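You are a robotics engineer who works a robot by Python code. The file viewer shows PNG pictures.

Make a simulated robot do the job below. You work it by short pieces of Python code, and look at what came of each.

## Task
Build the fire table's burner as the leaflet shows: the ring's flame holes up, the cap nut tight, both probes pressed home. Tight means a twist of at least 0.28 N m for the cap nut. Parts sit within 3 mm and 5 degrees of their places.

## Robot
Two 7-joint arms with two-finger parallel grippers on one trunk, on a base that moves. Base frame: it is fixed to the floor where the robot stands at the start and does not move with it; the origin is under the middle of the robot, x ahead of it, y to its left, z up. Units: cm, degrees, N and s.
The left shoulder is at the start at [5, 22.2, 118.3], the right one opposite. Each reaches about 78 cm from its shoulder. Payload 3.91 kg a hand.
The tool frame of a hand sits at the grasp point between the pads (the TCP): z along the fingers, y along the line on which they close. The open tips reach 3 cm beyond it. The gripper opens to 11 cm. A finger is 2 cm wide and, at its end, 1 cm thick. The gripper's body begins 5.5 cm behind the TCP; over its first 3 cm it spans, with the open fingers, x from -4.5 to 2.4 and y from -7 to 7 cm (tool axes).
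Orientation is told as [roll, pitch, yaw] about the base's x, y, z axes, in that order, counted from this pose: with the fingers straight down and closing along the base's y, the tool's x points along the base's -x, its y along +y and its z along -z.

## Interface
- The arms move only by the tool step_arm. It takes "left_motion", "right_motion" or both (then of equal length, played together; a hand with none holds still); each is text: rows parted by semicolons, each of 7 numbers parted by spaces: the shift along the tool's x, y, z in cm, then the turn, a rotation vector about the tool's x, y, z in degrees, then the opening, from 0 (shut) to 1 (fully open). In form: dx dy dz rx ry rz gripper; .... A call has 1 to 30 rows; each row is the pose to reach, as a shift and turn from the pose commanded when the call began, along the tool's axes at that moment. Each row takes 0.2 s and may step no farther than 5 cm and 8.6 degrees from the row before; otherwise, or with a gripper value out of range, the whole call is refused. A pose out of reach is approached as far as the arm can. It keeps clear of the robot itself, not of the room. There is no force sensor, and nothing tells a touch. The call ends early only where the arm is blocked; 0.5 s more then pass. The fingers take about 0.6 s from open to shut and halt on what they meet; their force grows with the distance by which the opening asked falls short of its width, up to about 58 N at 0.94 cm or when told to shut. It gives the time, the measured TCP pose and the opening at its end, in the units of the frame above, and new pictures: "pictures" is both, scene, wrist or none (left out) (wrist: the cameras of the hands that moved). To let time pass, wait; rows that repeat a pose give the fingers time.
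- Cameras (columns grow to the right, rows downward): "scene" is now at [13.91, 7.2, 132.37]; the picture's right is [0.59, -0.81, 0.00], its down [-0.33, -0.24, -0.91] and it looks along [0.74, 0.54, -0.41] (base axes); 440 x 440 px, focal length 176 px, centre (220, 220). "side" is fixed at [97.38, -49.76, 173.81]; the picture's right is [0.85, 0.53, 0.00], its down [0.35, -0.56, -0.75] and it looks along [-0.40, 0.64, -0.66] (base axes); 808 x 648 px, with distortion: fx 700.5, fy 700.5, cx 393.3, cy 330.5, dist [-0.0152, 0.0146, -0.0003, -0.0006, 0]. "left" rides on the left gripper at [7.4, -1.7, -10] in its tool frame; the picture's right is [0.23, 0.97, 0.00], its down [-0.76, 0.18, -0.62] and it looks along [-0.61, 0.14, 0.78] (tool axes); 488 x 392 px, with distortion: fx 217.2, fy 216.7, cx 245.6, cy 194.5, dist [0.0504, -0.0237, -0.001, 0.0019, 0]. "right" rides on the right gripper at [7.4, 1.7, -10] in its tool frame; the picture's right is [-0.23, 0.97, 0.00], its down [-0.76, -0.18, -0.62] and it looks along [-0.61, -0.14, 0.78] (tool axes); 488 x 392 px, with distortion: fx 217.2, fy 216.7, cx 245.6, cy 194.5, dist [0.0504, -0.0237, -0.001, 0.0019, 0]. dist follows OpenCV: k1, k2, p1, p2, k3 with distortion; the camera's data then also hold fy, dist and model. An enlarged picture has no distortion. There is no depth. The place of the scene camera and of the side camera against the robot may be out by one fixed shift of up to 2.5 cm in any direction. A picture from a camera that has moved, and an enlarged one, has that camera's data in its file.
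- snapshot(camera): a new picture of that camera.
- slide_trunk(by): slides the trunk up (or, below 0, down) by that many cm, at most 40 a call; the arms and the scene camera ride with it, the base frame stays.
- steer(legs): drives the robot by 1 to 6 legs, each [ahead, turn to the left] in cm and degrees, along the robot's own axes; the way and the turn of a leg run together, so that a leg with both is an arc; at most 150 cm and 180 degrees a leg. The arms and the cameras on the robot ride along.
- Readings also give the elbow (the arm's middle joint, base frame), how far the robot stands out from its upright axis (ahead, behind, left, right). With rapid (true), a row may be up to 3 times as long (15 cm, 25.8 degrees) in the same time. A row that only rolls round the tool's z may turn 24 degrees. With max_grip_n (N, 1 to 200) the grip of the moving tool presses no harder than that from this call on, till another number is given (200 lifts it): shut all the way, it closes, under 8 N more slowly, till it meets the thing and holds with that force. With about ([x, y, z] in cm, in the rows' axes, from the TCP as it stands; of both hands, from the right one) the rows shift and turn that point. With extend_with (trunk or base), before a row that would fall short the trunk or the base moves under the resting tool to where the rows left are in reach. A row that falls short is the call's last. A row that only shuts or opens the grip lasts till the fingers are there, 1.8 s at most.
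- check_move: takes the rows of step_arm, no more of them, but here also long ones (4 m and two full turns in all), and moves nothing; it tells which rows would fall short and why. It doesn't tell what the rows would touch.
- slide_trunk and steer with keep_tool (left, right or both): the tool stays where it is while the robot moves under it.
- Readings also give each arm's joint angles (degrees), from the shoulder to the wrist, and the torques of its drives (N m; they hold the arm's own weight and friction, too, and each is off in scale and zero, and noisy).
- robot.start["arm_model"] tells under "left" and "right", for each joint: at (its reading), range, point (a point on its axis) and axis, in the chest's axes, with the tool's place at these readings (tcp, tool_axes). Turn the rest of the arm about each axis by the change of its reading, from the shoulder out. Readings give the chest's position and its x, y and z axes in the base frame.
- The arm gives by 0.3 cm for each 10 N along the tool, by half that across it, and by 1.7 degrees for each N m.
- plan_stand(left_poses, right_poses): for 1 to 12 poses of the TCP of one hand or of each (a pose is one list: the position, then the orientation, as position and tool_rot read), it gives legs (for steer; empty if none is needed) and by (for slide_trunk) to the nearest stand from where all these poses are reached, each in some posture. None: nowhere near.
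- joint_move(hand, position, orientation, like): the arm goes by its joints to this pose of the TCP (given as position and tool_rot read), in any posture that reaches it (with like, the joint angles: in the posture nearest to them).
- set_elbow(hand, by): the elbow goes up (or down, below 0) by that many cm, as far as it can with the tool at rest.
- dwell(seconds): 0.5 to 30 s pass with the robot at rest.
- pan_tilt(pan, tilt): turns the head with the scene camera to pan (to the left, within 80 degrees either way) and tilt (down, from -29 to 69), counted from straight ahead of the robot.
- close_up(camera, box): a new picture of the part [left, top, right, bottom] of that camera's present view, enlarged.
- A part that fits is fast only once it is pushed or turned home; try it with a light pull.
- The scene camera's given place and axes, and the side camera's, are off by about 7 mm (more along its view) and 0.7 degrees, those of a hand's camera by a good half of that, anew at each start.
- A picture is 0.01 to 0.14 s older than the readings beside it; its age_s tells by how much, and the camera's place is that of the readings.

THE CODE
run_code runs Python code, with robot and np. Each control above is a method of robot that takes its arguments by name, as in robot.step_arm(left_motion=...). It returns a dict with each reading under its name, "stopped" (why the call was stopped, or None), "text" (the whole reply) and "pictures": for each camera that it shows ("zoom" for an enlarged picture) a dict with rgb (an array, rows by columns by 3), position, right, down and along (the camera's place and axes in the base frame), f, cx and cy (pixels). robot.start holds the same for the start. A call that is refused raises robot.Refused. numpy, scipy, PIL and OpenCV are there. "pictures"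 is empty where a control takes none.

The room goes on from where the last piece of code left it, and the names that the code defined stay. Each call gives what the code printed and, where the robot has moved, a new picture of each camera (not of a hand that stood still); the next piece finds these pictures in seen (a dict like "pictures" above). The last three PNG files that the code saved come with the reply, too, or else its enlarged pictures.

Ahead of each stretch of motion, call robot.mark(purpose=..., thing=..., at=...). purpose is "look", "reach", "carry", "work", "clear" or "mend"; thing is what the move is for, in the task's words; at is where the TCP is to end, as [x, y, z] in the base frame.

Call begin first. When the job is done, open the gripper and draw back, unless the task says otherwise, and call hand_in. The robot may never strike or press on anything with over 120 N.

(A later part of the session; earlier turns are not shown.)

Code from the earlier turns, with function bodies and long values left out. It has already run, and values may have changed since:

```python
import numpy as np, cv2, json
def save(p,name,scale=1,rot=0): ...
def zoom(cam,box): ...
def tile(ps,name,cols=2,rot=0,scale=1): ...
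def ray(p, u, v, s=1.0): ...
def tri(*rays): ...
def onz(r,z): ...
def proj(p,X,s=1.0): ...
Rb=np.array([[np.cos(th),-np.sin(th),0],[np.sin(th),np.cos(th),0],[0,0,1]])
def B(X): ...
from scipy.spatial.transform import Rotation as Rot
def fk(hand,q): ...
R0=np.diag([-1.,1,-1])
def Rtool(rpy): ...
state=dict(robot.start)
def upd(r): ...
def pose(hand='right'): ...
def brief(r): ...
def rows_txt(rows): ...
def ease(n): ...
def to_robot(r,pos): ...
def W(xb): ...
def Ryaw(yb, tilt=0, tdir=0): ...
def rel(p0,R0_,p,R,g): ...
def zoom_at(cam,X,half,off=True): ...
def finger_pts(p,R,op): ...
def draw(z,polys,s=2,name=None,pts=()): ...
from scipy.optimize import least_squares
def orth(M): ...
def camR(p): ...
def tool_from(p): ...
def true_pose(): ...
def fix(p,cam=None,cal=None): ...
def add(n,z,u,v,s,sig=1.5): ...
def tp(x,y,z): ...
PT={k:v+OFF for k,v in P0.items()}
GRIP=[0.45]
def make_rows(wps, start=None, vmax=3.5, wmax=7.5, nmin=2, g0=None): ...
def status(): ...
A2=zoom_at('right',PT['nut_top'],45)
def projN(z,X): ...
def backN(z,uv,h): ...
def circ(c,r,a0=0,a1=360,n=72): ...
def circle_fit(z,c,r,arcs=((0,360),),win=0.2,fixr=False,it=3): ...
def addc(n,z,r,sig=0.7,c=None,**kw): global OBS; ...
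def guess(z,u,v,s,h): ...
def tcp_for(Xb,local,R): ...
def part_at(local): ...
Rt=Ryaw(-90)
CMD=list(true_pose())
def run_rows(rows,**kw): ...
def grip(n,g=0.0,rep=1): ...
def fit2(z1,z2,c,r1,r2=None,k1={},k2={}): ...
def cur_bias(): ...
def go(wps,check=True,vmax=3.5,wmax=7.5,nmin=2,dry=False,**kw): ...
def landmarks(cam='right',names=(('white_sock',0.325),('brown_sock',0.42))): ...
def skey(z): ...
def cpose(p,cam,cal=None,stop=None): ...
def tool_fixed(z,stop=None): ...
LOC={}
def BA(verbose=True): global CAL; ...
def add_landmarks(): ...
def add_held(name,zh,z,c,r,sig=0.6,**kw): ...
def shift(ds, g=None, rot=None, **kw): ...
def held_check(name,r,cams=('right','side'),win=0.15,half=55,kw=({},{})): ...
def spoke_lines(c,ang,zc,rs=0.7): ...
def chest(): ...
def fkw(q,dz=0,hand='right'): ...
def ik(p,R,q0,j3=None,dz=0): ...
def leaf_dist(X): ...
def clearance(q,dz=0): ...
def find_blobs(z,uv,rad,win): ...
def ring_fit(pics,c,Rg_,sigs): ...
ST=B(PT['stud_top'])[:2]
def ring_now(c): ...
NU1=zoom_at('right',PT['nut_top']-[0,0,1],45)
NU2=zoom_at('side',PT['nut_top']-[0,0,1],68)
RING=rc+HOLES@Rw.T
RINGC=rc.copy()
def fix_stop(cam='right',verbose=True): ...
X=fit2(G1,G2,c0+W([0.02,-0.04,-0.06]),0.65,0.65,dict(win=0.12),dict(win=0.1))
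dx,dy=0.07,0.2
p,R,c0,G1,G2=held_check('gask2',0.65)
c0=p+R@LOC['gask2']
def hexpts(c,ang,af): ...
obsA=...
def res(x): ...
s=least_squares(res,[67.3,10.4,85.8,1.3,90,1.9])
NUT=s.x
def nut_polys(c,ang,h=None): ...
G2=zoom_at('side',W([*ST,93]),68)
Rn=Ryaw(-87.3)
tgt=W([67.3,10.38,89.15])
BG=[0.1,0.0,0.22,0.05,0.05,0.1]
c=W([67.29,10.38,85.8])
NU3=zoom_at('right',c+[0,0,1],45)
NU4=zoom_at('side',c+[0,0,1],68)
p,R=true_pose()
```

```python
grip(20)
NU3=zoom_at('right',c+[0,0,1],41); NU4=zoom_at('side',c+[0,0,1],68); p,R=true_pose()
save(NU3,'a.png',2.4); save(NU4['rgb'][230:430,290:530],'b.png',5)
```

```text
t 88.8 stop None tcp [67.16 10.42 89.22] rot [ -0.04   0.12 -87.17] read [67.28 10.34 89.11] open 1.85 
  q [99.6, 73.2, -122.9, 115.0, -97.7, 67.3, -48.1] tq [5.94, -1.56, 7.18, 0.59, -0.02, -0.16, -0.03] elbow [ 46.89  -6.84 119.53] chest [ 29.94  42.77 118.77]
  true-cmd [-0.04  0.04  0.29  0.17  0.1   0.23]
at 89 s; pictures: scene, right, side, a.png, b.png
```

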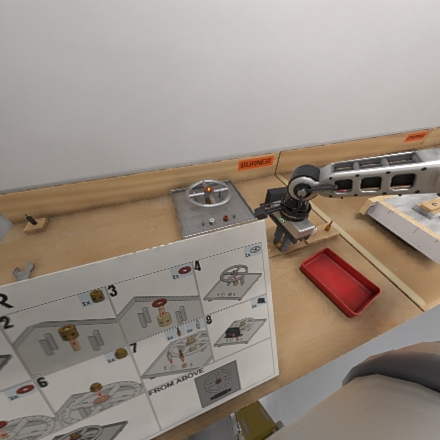

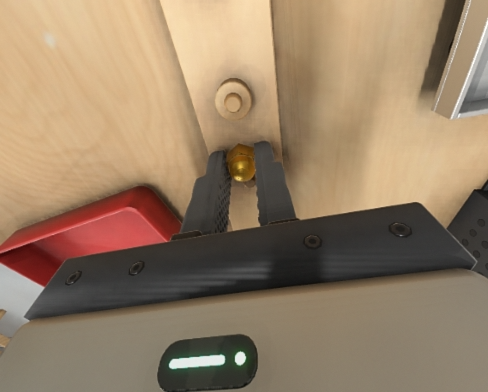

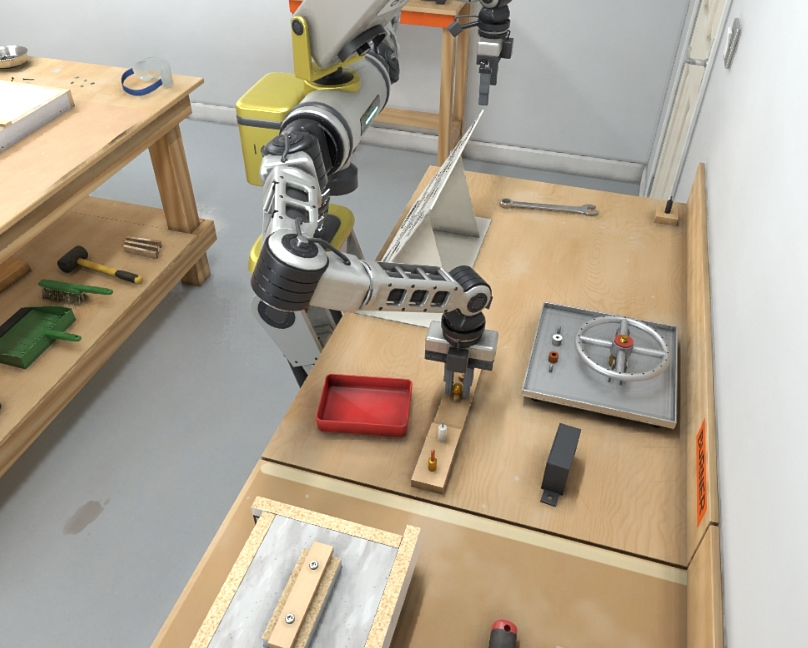

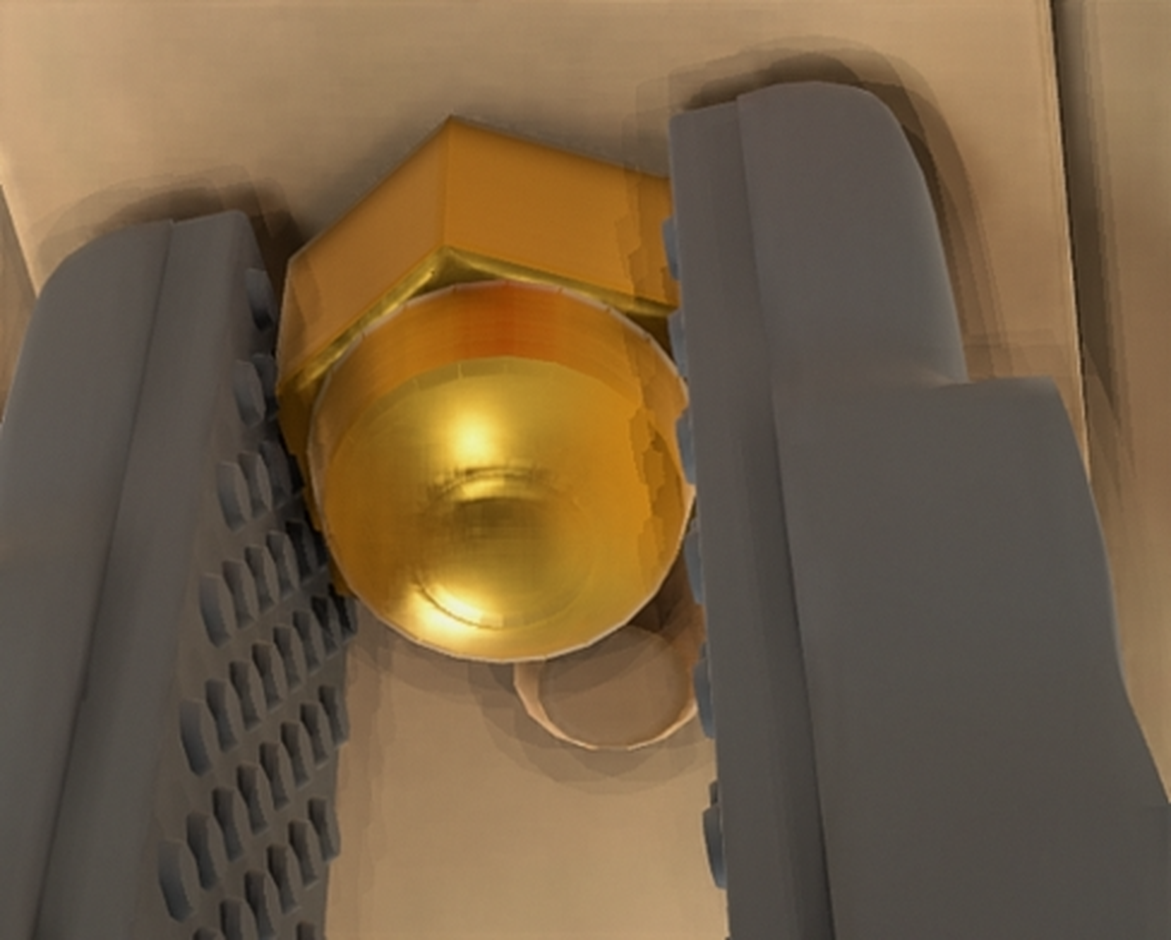

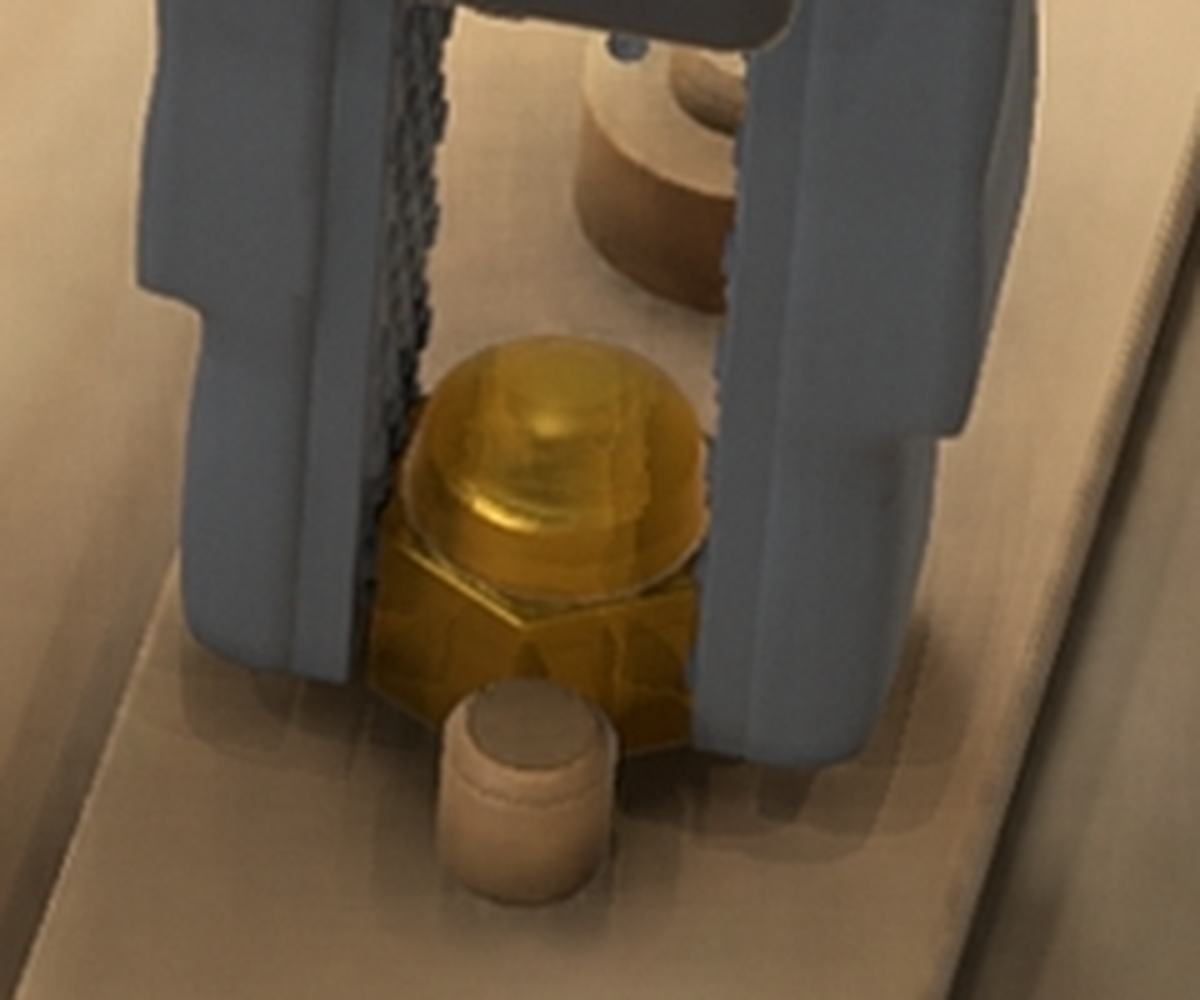

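```python
p,R=tool_from(NU3)
def res(x):
    out=[]
    for k,top,z,u,v,s,d in ((0,0,NU3,451,116,2.4,0),(0,1,NU3,446,247,2.4,0),(1,0,NU3,289,262,2.4,0),(1,1,NU3,276,389,2.4,0),(3,1,NU4,395,354.8,1,1),(2,0,NU4,363.8,365.6,1,1),(2,1,NU4,366.2,336.2,1,1)):
        X=hexpts(W(x[:3]+[0,0,top*1.2])+d*W(x[4:7]),x[3],1.9)[k%6]; out+=list((projN(fix(z),X)[0]*s-[u,v])/(2.5 if s>1 else 0.7))
    return np.r_[out,x[4:7]/0.06]
s=least_squares(res,[67.2,10.4,85.85,92.7,0,0,0]); print(s.x,np.abs(s.fun).max()); LOC['nut']=R.T@(W(s.x[:3])-p); print(LOC['nut'])
R1_=Ryaw(0); b=B(p); BS=np.array([0.03,0.05,0.15,0.15,0.2,0.2])
robot.mark(purpose='carry',thing='cap nut',at=list(tcp_for([*ST,93.5],LOC['nut'],R1_)))
go([(W([b[0],b[1],92.6]),R,None),(W([77,16,98.6]),Ryaw(-50),None,BS),(W([90,23.3,99]),Ryaw(-8),None,BS),(tcp_for([*ST,94.6],LOC['nut'],R1_),R1_,None,BS)],vmax=2.8)
z=fix_stop(); p,R=tool_fixed(z); nb=p+R@LOC['nut']; print('nut bottom',B(nb))
NU5=zoom_at('right',nb,41); NU6=zoom_at('side',nb,68); NU7=zoom_at('scene',nb,37); fix_stop('scene')
tile([np.array(draw(fix(z),nut_polys(nb,0)+[circ(PT['stud_top'],0.5),circ(RINGC,1.8)],s)) for z,s in ((NU5,1.6),(NU6,1),(NU7,1.4))],'a.png')
```

```text
[67.15 10.38 85.85 92.82  0.05  0.01  0.  ] 2.9464351332267595
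[-0.05 -0.01  3.37]
t 93.0 stop None tcp [92.79 24.4  97.97] rot [-0.08  0.15 -0.02] read [92.88 24.51 97.76] open 1.85 
  q [92.2, 14.4, -104.3, 33.3, -77.4, 84.3, -159.7] tq [11.85, 0.89, 4.52, -0.82, -0.13, -0.21, 0.07] elbow [ 65.11  16.23 119.16] chest [ 29.93  42.77 118.64]
  true-cmd [0.06 0.03 0.16 0.07 0.35 0.18]
  stop right 20 [-0.07 -0.02 -0.05] [ 0.06  0.   -0.05] rms 0.21
nut bottom [92.9  24.36 94.56]
  stop scene 21 [ 0.02 -0.   -0.02] [ 0.02  0.   -0.02] rms 0.36
at 93 s; pictures: scene, right, side, a.png
```

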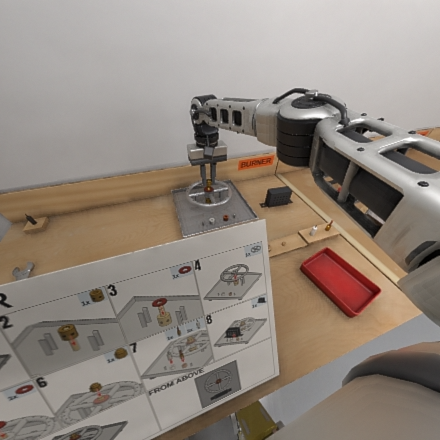

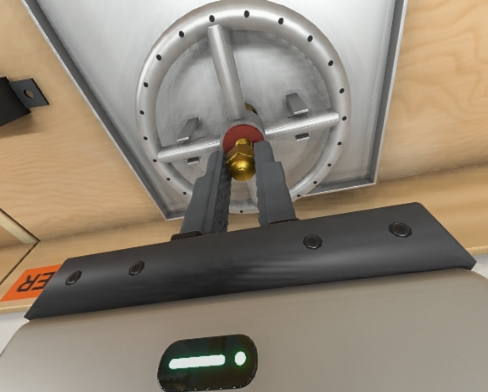

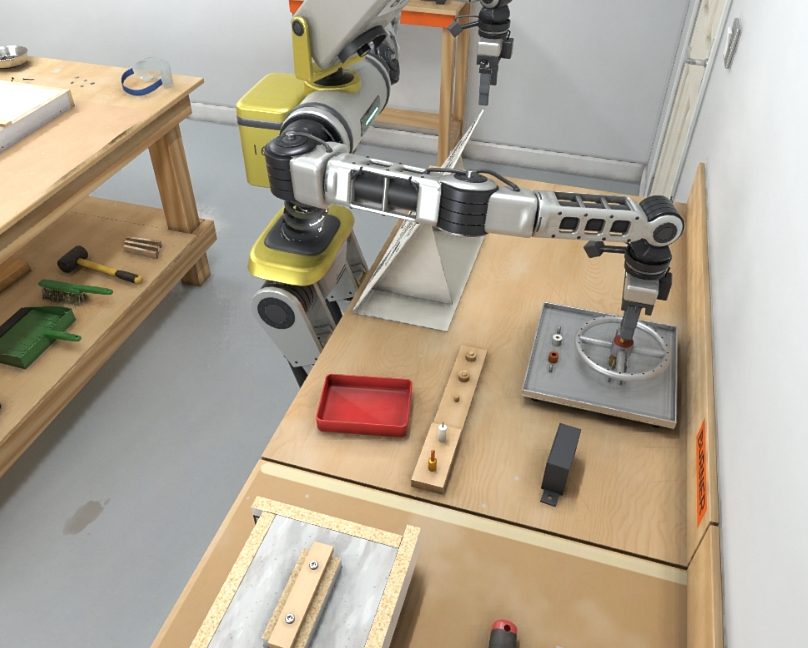

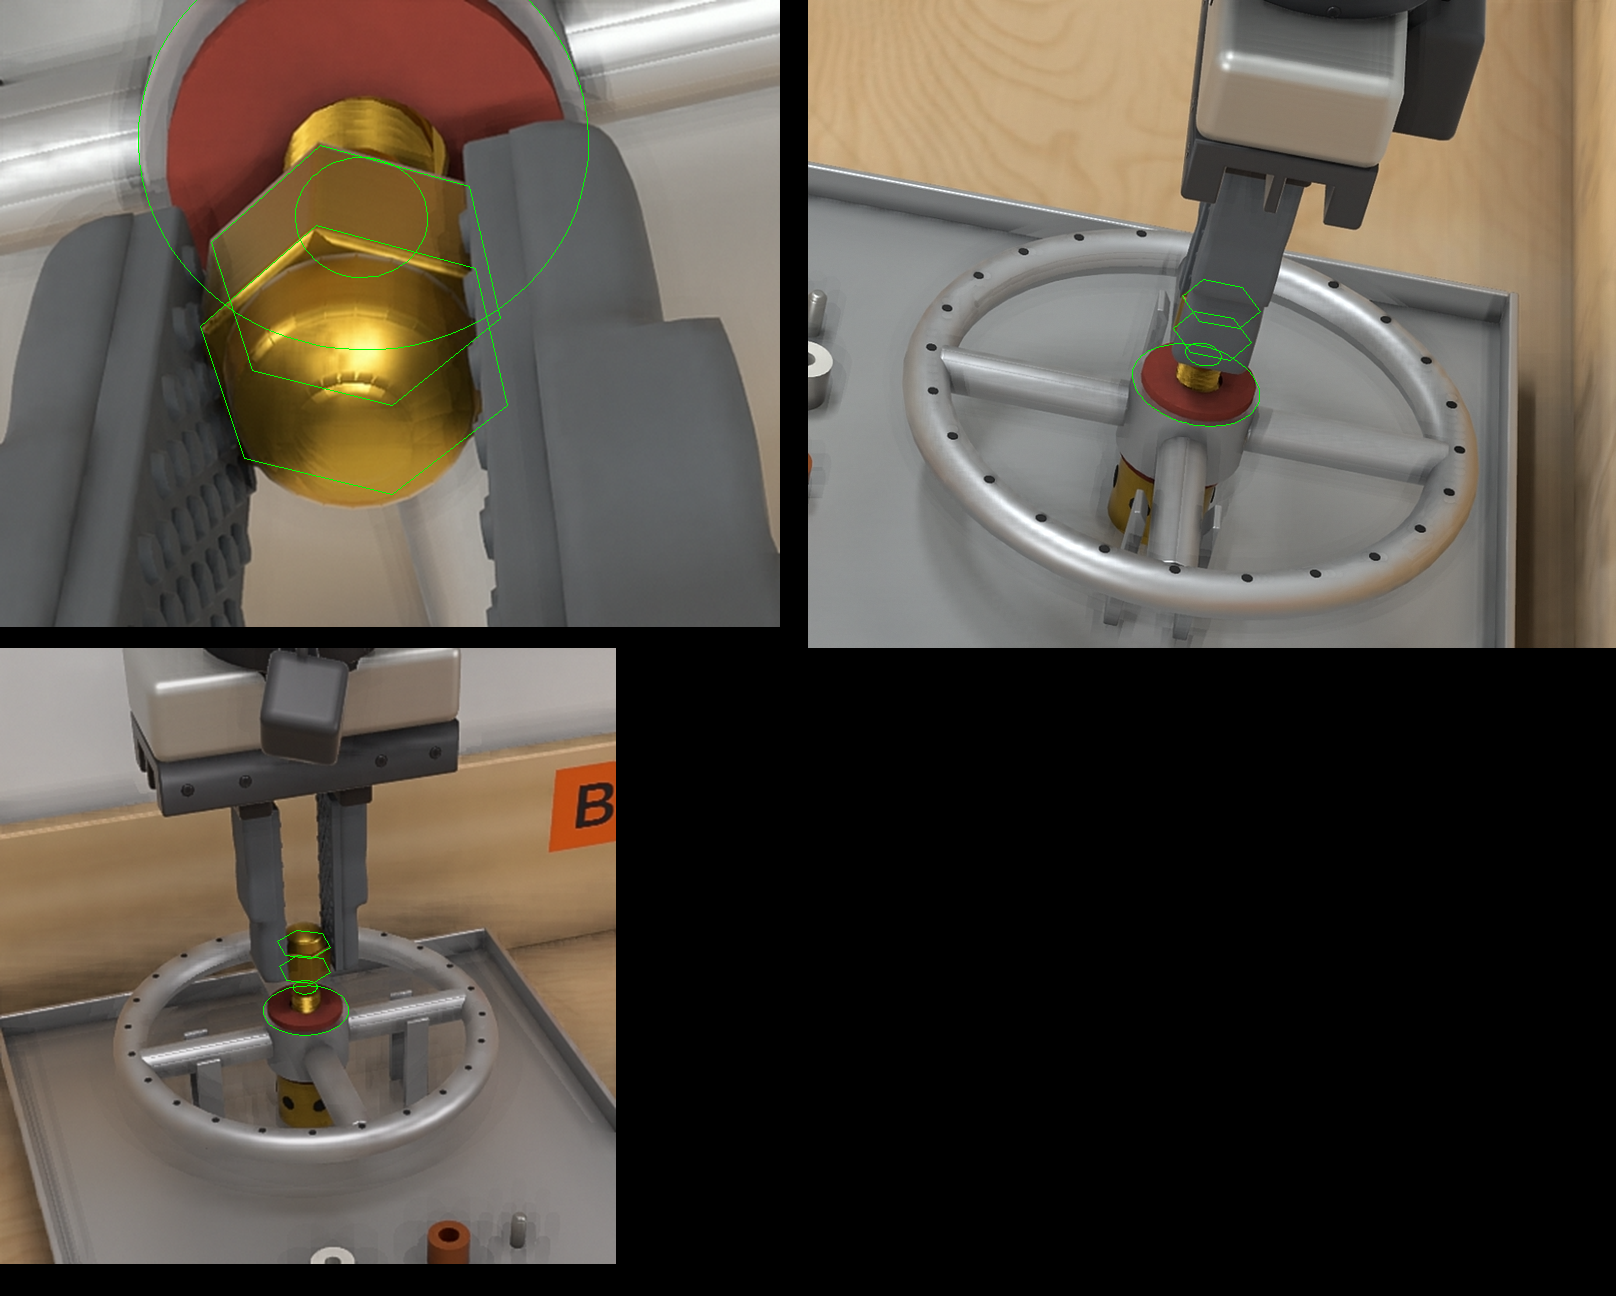

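```python
def jac(q):
    p,R,_=fkw(q); J=np.zeros((6,7))
    for i in range(7):
        d=np.array(q,float); d[i]+=0.01; p2,R2,_=fkw(d)
        J[:3,i]=(p2-p)/100/np.radians(0.01); J[3:,i]=Rot.from_matrix(R2@R.T).as_rotvec()/np.radians(0.01)
    return J
TQ0=np.array([12.0,0.6,4.5,-0.8,-0.04,-0.23,0.02])
def force():
    q=np.array(state['right_joint angles'],float); dt=np.array(state['right_joint torques'])-TQ0; J=jac(q); sg=np.array([.45,.6,.3,.3,.07,.04,.05])
    A=np.c_[J[:3].T,J[5]]; f=np.linalg.lstsq(A/sg[:,None],dt/sg,rcond=None)[0]; print('  force on part (bench)',B(f[:3]).round(1),'twist',round(-f[3],2)); return f
def nut_state(pics=True,name='a.png'):
    z=fix_stop(verbose=False); p,R=tool_fixed(z); nb=p+R@LOC['nut']; yaw=Rot.from_matrix(Rb.T@R@R0.T).as_euler('xyz',degrees=True)
    print('  nut bottom',B(nb),'tool rot',yaw,'cmd',B(CMD[0]+CMD[1]@LOC['nut'])); force()
    if pics:
        a=zoom_at('right',nb+[0,0,.3],45); b=zoom_at('side',nb,68); c=zoom_at('scene',nb,37); fix_stop('scene',False)
        tile([np.array(draw(fix(z),nut_polys(nb,yaw[2])+[circ(RINGC,1.8)],s,pts=RING)) for z,s in ((a,1.6),(b,1),(c,1.4))],name)
    return nb,yaw
force()
dx,dy=-0.08,0.05
shift([[dx*.8,dy*.8,-0.25],[dx,dy,-0.55],[dx,dy,-0.8],[dx,dy,-1.0],[dx,dy,-1.15]])
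nb,yaw=nut_state()
```

```text
force on part (bench) [ 0.  -0.4 -0.2] twist 0.05
t 94.2 stop None tcp [92.74 24.5  96.96] rot [-0.25 -0.2  -0.08] read [92.66 24.51 96.89] open 1.85 
  q [91.3, 14.7, -104.4, 34.2, -77.9, 83.1, -158.9] tq [9.87, -1.45, 4.46, 0.05, 0.62, -0.14, 0.08] elbow [ 65.26  16.26 118.68] chest [ 29.91  42.74 118.65]
  true-cmd [ 0.09  0.08  0.3  -0.1   0.    0.12]
  nut bottom [92.81 24.4  93.55] tool rot [-0.29 -0.11 -0.26] cmd [92.71 24.4  93.3 ]
  force on part (bench) [-1.6  3.  -3.2] twist 0.07
at 94 s; pictures: scene, right, side, a.png
```

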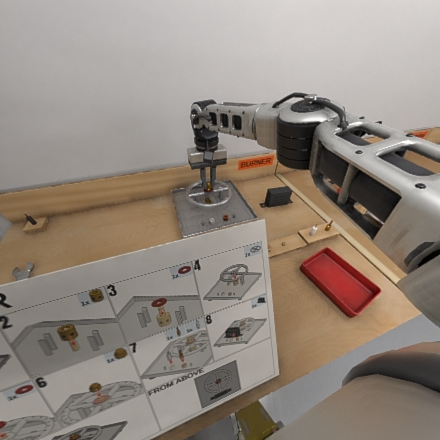

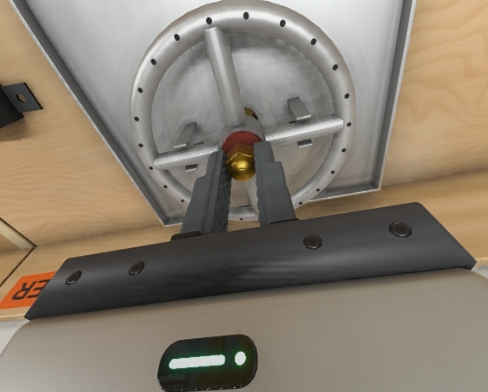

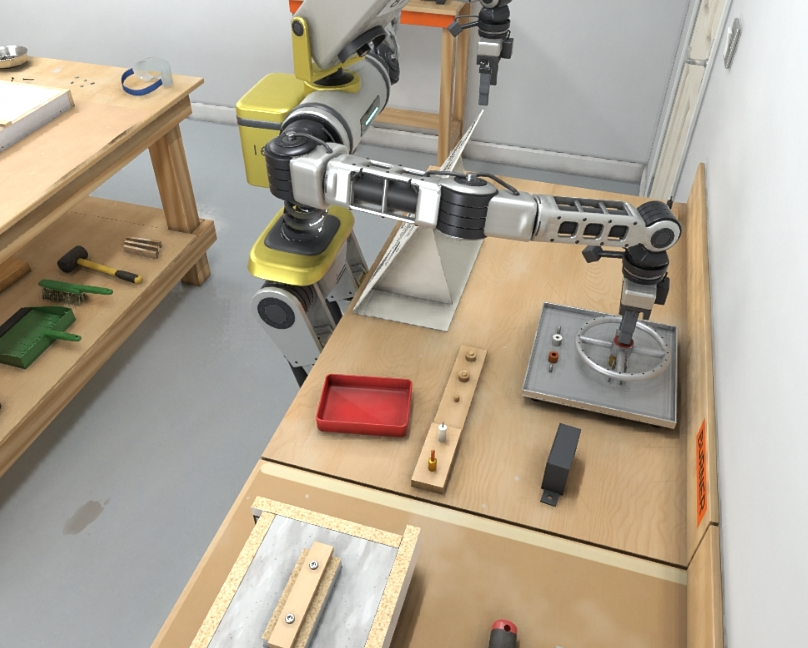

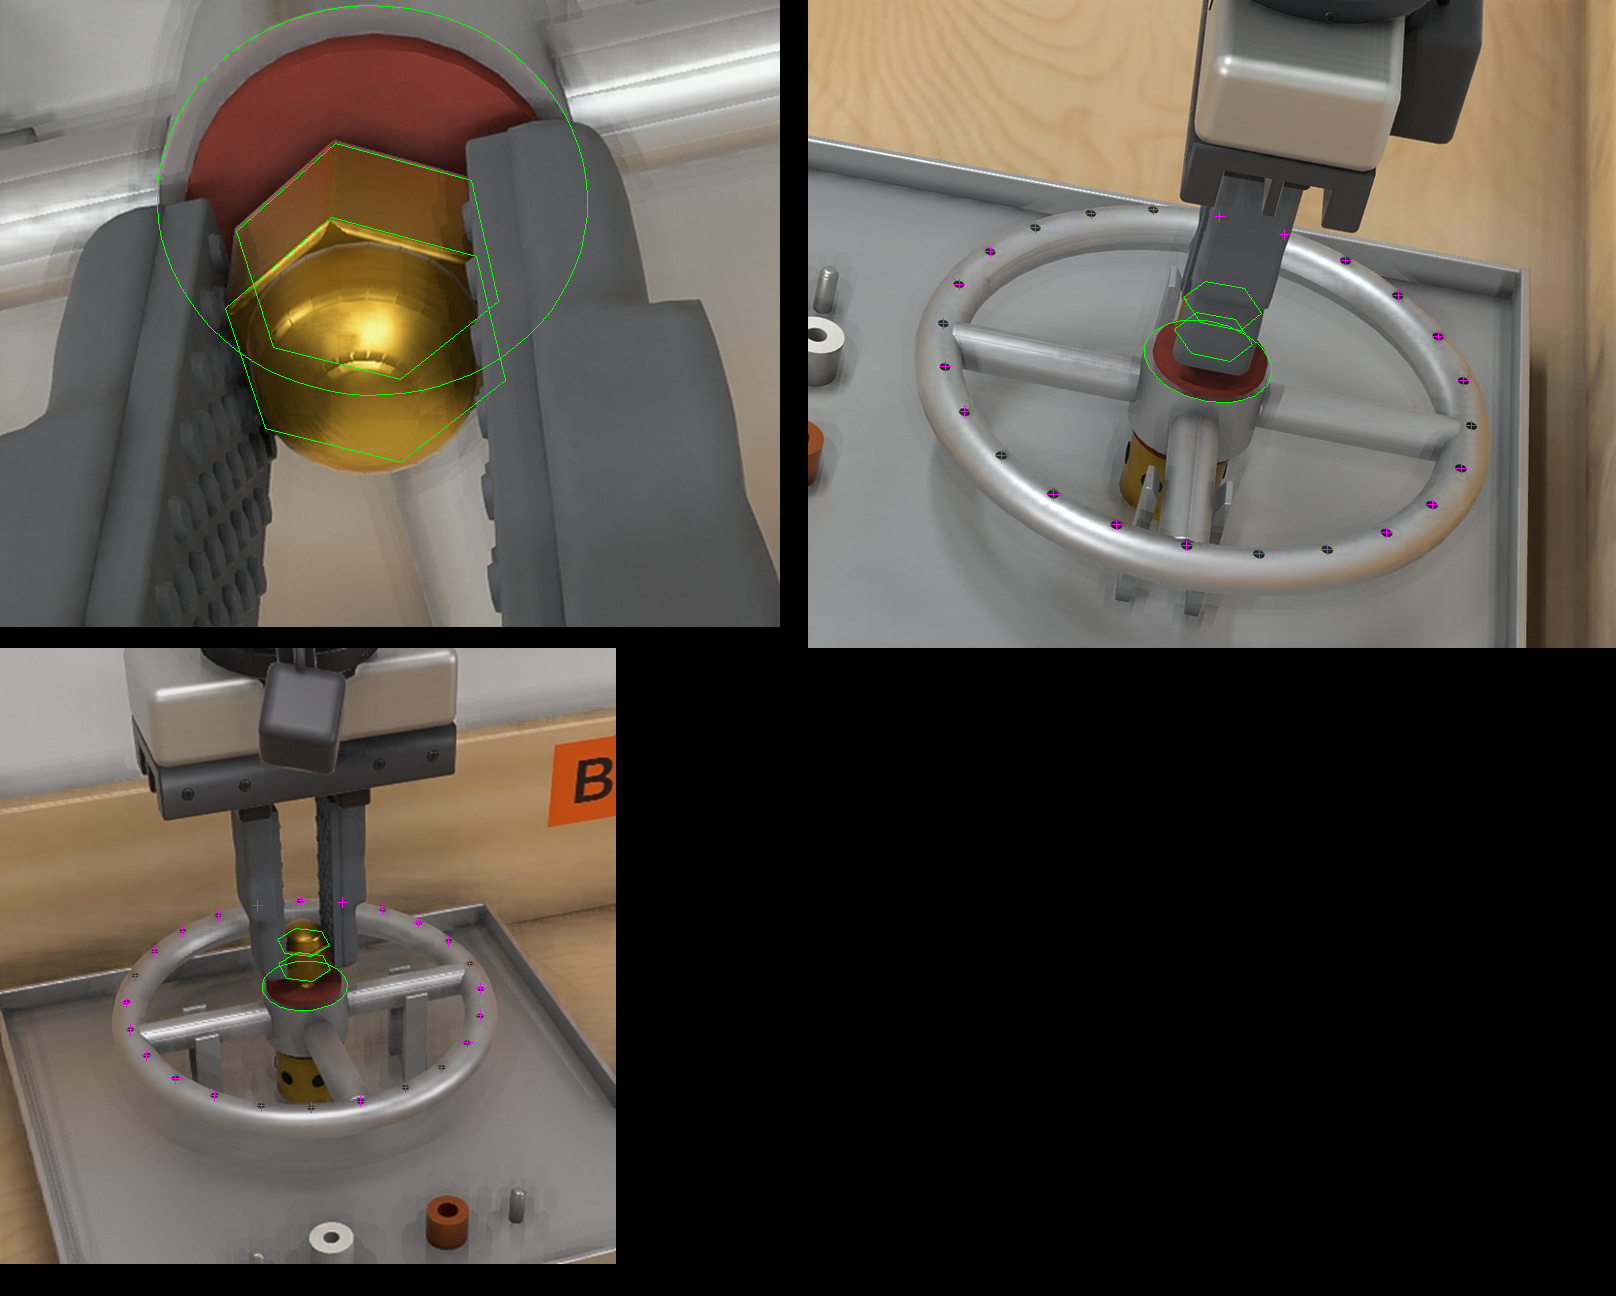

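```python
def roll(total,dz=0.0,lat=(0,0),step=22,about=None,g=None,**kw):
    # turn about the tool's z (positive: clockwise from above), sinking dz along it
    n=max(2,int(np.ceil(abs(total)/step*1.1)))
    t=np.arange(1,n+1)/n; s=0.8*t+0.2*(3*t**2-2*t**3); l=CMD[1].T@W([lat[0],lat[1],0])
    rows=np.array([[l[0]*min(1,3*x),l[1]*min(1,3*x),dz*x,0,0,total*x,GRIP[0] if g is None else g] for x in s])
    if about is not None:
        a=np.array([about[0],about[1],0.])
        for r in rows: r[:3]+=a-Rot.from_rotvec([0,0,np.radians(r[5])]).apply(a)
    return run_rows(rows,**kw)
robot.mark(purpose='work',thing='cap nut',at=list(tcp_for([*ST,92.91],LOC['nut'],R1_)))
try:
    roll(180,dz=0.18,lat=(0.02,-0.04),about=LOC['nut'])
    nb,yaw=nut_state()
except robot.Refused as e: print('refused',e)
```

```text
t 96.4 stop None tcp [92.89 24.3  96.81] rot [  0.37   0.11 179.77] read [92.92 24.51 96.71] open 1.85 
  q [92.1, 13.4, -109.1, 32.3, -73.4, 82.0, 19.9] tq [10.11, -0.92, 4.11, -0.8, 0.22, -0.31, 0.05] elbow [ 65.31  16.7  119.07] chest [ 29.93  42.94 118.82]
  true-cmd [ 0.12 -0.06  0.33 -0.22  0.09 -0.03]
  nut bottom [92.81 24.38 93.43] tool rot [  0.33   0.23 179.75] cmd [92.73 24.36 93.12]
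  force on part (bench) [ 0.   1.3 -3.2] twist 0.04
at 96 s; pictures: scene, right, side, a.png
```

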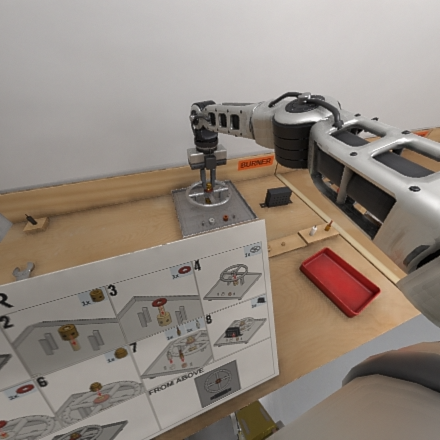

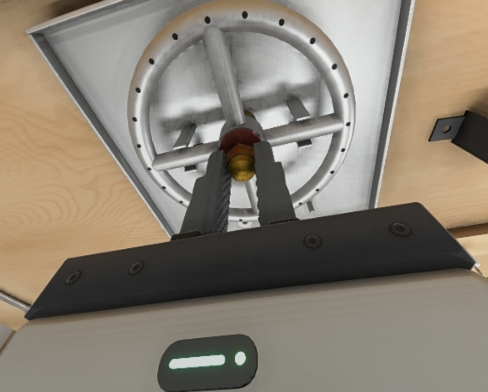

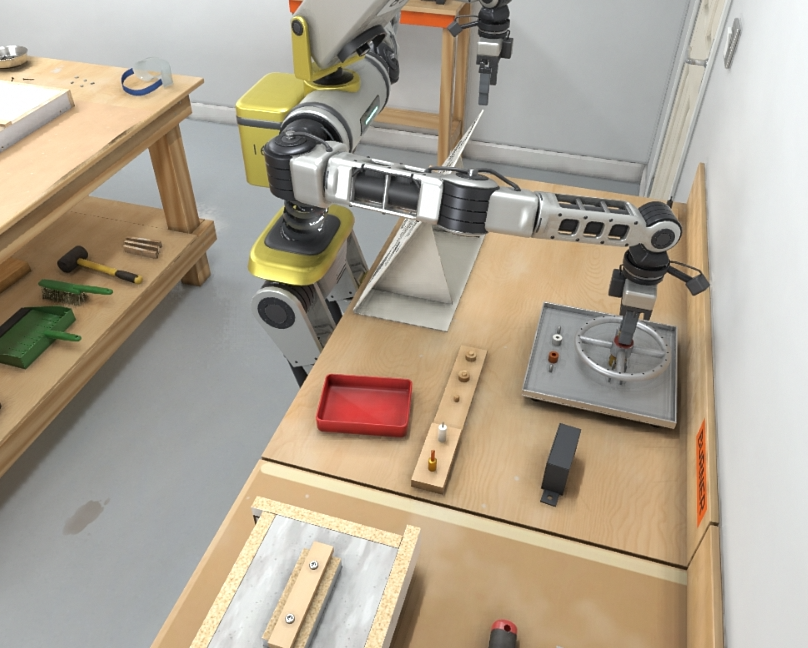

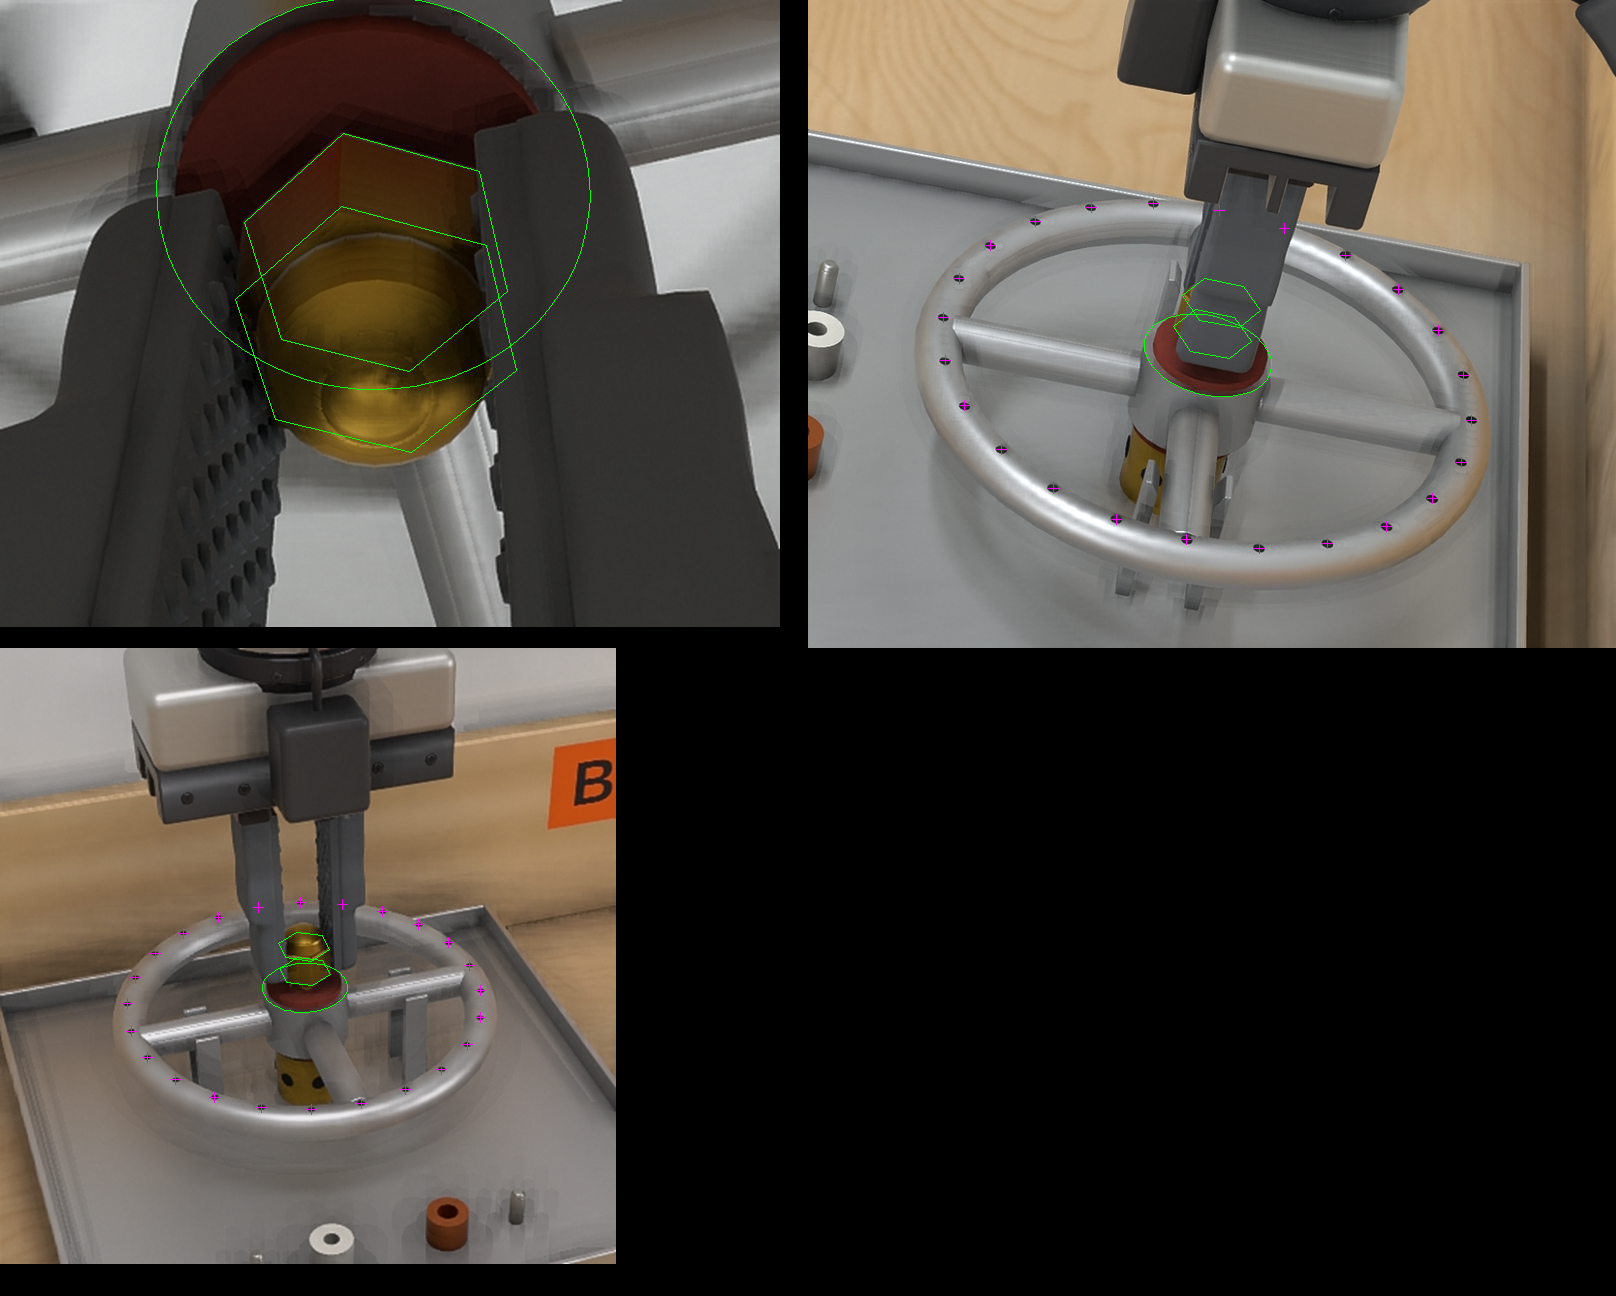

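```python
roll(138,dz=0.08,about=LOC['nut'])
nb,yaw=nut_state()
```

```text
t 98.3 stop None tcp [92.67 24.52 96.67] rot [-0.24  0.14 41.57] read [92.77 24.51 96.73] open 1.85 
  q [95.5, 12.7, -120.7, 33.5, -62.4, 78.9, 157.4] tq [9.55, -1.0, 4.14, -1.12, 0.55, 0.08, 0.0] elbow [ 65.28  17.21 120.43] chest [ 29.83  42.84 118.49]
  true-cmd [-0.01  0.18  0.26 -0.12  0.15 -0.23]
  nut bottom [92.81 24.39 93.36] tool rot [-0.37  0.2  41.48] cmd [92.73 24.36 93.04]
  force on part (bench) [-2.3  1.8 -2.5] twist 0.03
at 98 s; pictures: scene, right, side, a.png
```

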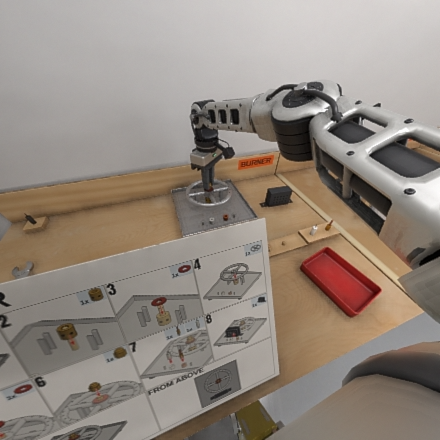

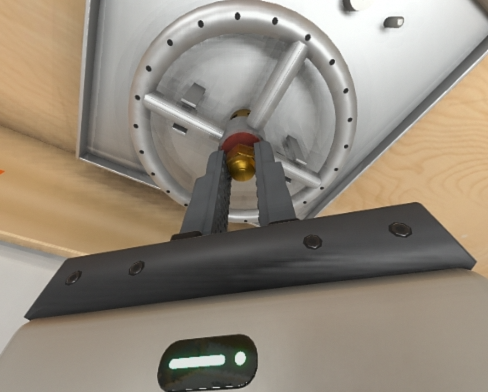

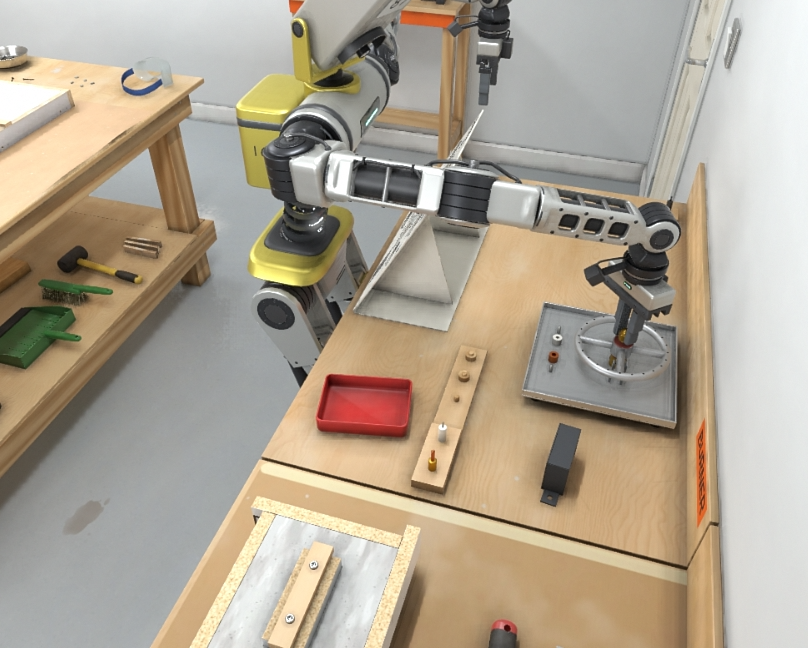

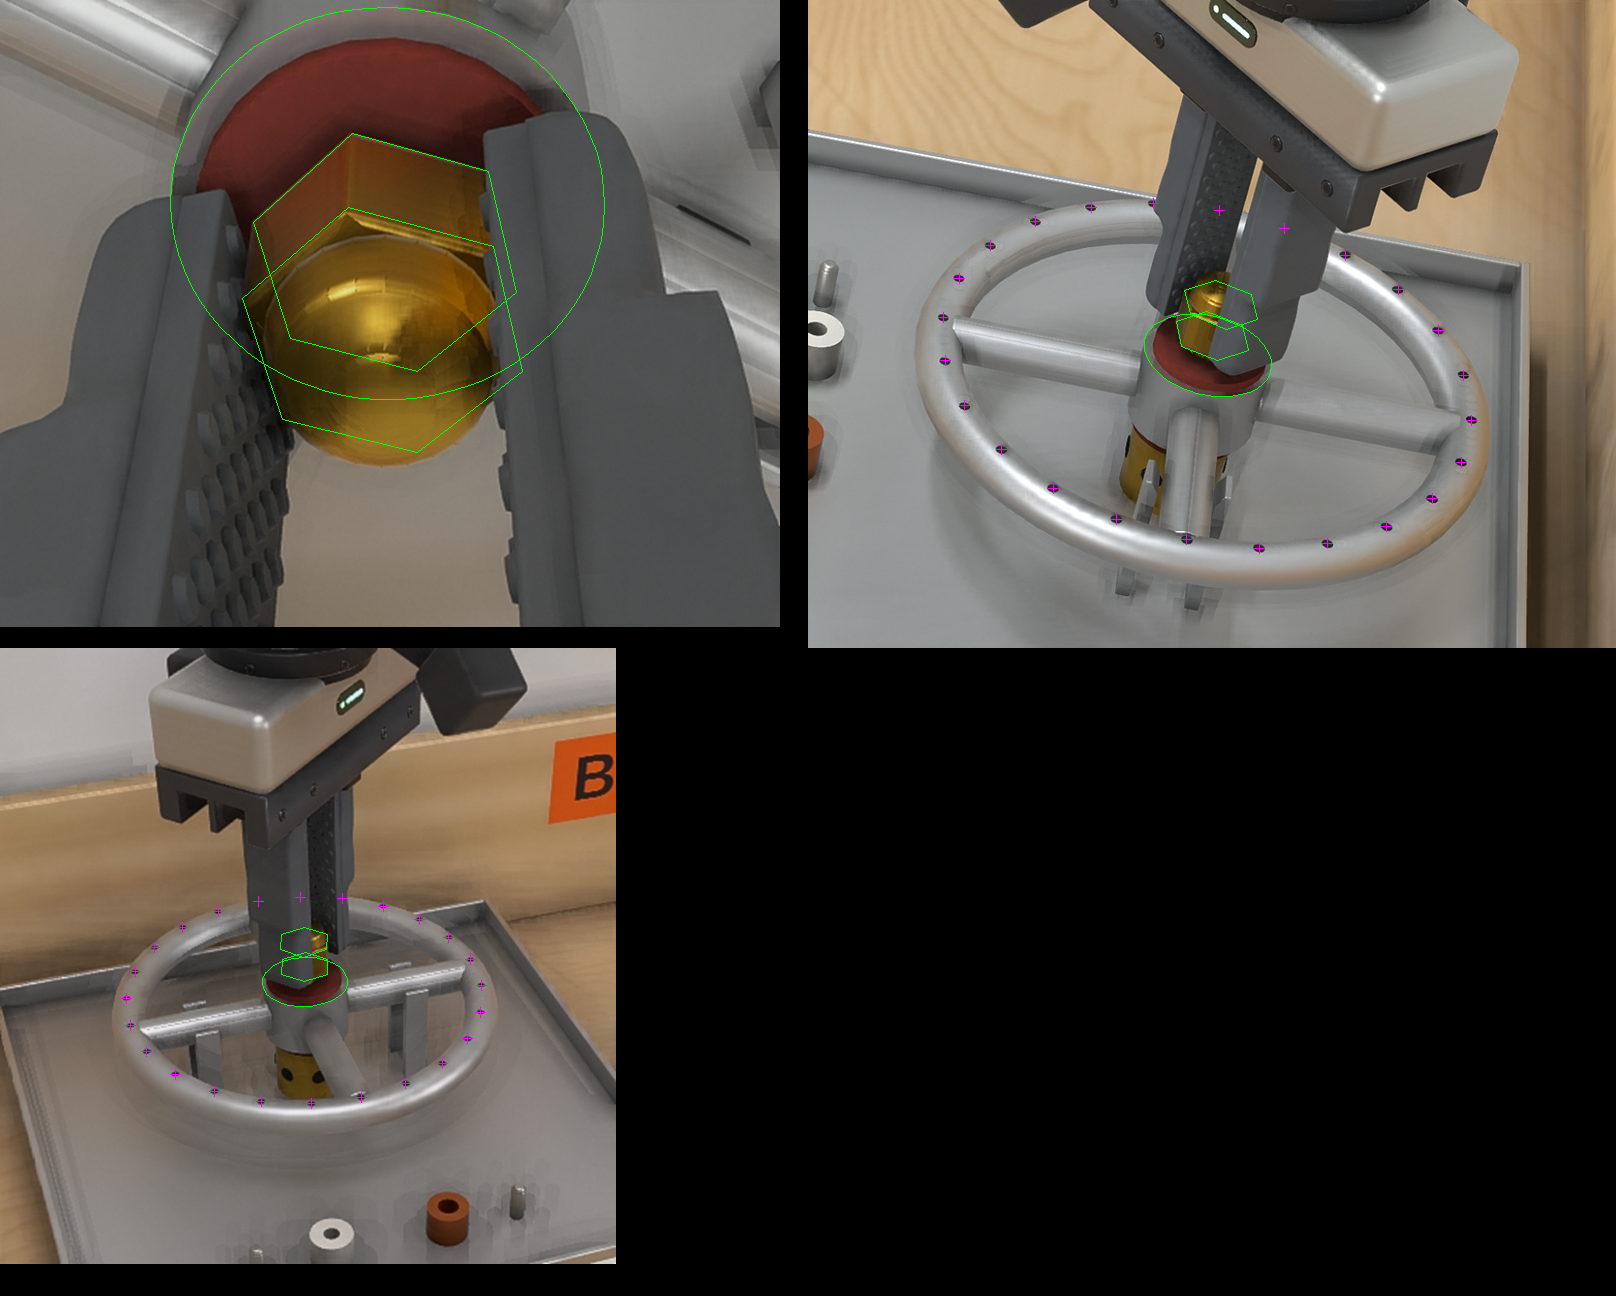

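```python
def regrip(nb,back=300,n=20,up=0.1):
    grip(n,3.2/11)
    z=fix_stop(verbose=False); p,R=tool_fixed(z); d=ST-B(p)[:2]; dz=(B(p)[2]-(nb[2]+3.3)); print('  free: off',d,'dz',dz)
    roll(-back,dz=dz,lat=0.7*d,step=23)
    z=fix_stop(verbose=False); p,R=tool_fixed(z); print('  before closing',B(p))
    grip(n)
    z=fix_stop(verbose=False); p,R=tool_fixed(z); LOC['nut']=R.T@(np.r_[W([*ST,0])[:2],nb[2]]-p); print('  loc',LOC['nut'])
regrip(nb)
nb,yaw=nut_state(name='b.png')
if abs(state['right_opening']-1.85)<0.08:
    roll(300,dz=0.17,about=LOC['nut'])
    nb,yaw=nut_state()
```

```text
t 98.8 stop None tcp [92.64 24.35 96.62] rot [-0.39  0.09 41.95] read [92.72 24.51 96.39] open 3.28 
  q [95.5, 13.0, -120.8, 34.5, -62.5, 78.4, 157.5] tq [11.32, 0.81, 4.59, -2.56, 0.03, -0.11, -0.06] elbow [ 65.48  16.86 120.14] chest [ 29.85  42.84 118.48]
  true-cmd [-0.04  0.01  0.21 -0.2   0.01  0.15]
  free: off [ 0.15 -0.04] dz -0.1706366073559593
t 102.3 stop None tcp [92.89 24.43 96.72] rot [ -0.08  -0.12 -18.  ] read [93.   24.4  96.51] open 3.28 
  q [90.3, 14.3, -103.7, 32.9, -78.5, 82.7, -141.8] tq [11.55, -0.26, 4.99, -1.11, 0.06, -0.04, 0.02] elbow [ 65.31  16.4  118.92] chest [ 29.99  42.75 119.18]
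  true-cmd [0.11 0.11 0.14 0.04 0.11 0.2 ]
  before closing [92.86 24.32 96.69]
t 103.6 stop None tcp [92.91 24.48 96.73] rot [ -0.05  -0.11 -18.01] read [93.   24.45 96.52] open 1.84 
  q [90.3, 14.2, -103.7, 32.9, -78.5, 82.7, -141.8] tq [11.7, -0.21, 4.67, -1.52, -0.12, -0.17, 0.0] elbow [ 65.31  16.4  118.92] chest [ 29.99  42.77 119.18]
  true-cmd [0.12 0.17 0.15 0.07 0.11 0.19]
  loc [0.07 0.   3.33]
  nut bottom [92.81 24.41 93.36] tool rot [ -0.09  -0.06 -18.11] cmd [92.73 24.33 93.25]
  force on part (bench) [-0.1 -0.5  0.1] twist -0.01
t 107.3 stop None tcp [92.94 24.33 96.49] rot [-0.29  0.11 41.84] read [92.95 24.55 96.4 ] open 1.84 
  q [92.3, 13.2, -112.1, 32.4, -70.6, 80.6, 157.5] tq [12.1, 0.13, 4.45, -1.41, 0.1, -0.1, -0.06] elbow [ 65.3   16.92 119.55] chest [ 30.    42.76 119.18]
  true-cmd [ 0.16 -0.05  0.09 -0.14  0.09  0.04]
  nut bottom [92.79 24.4  93.21] tool rot [-0.26  0.2  41.81] cmd [92.73 24.33 93.08]
  force on part (bench) [-0.8  0.2  0.8] twist -0.06
at 107 s; pictures: scene, side, b.png, a.png
```

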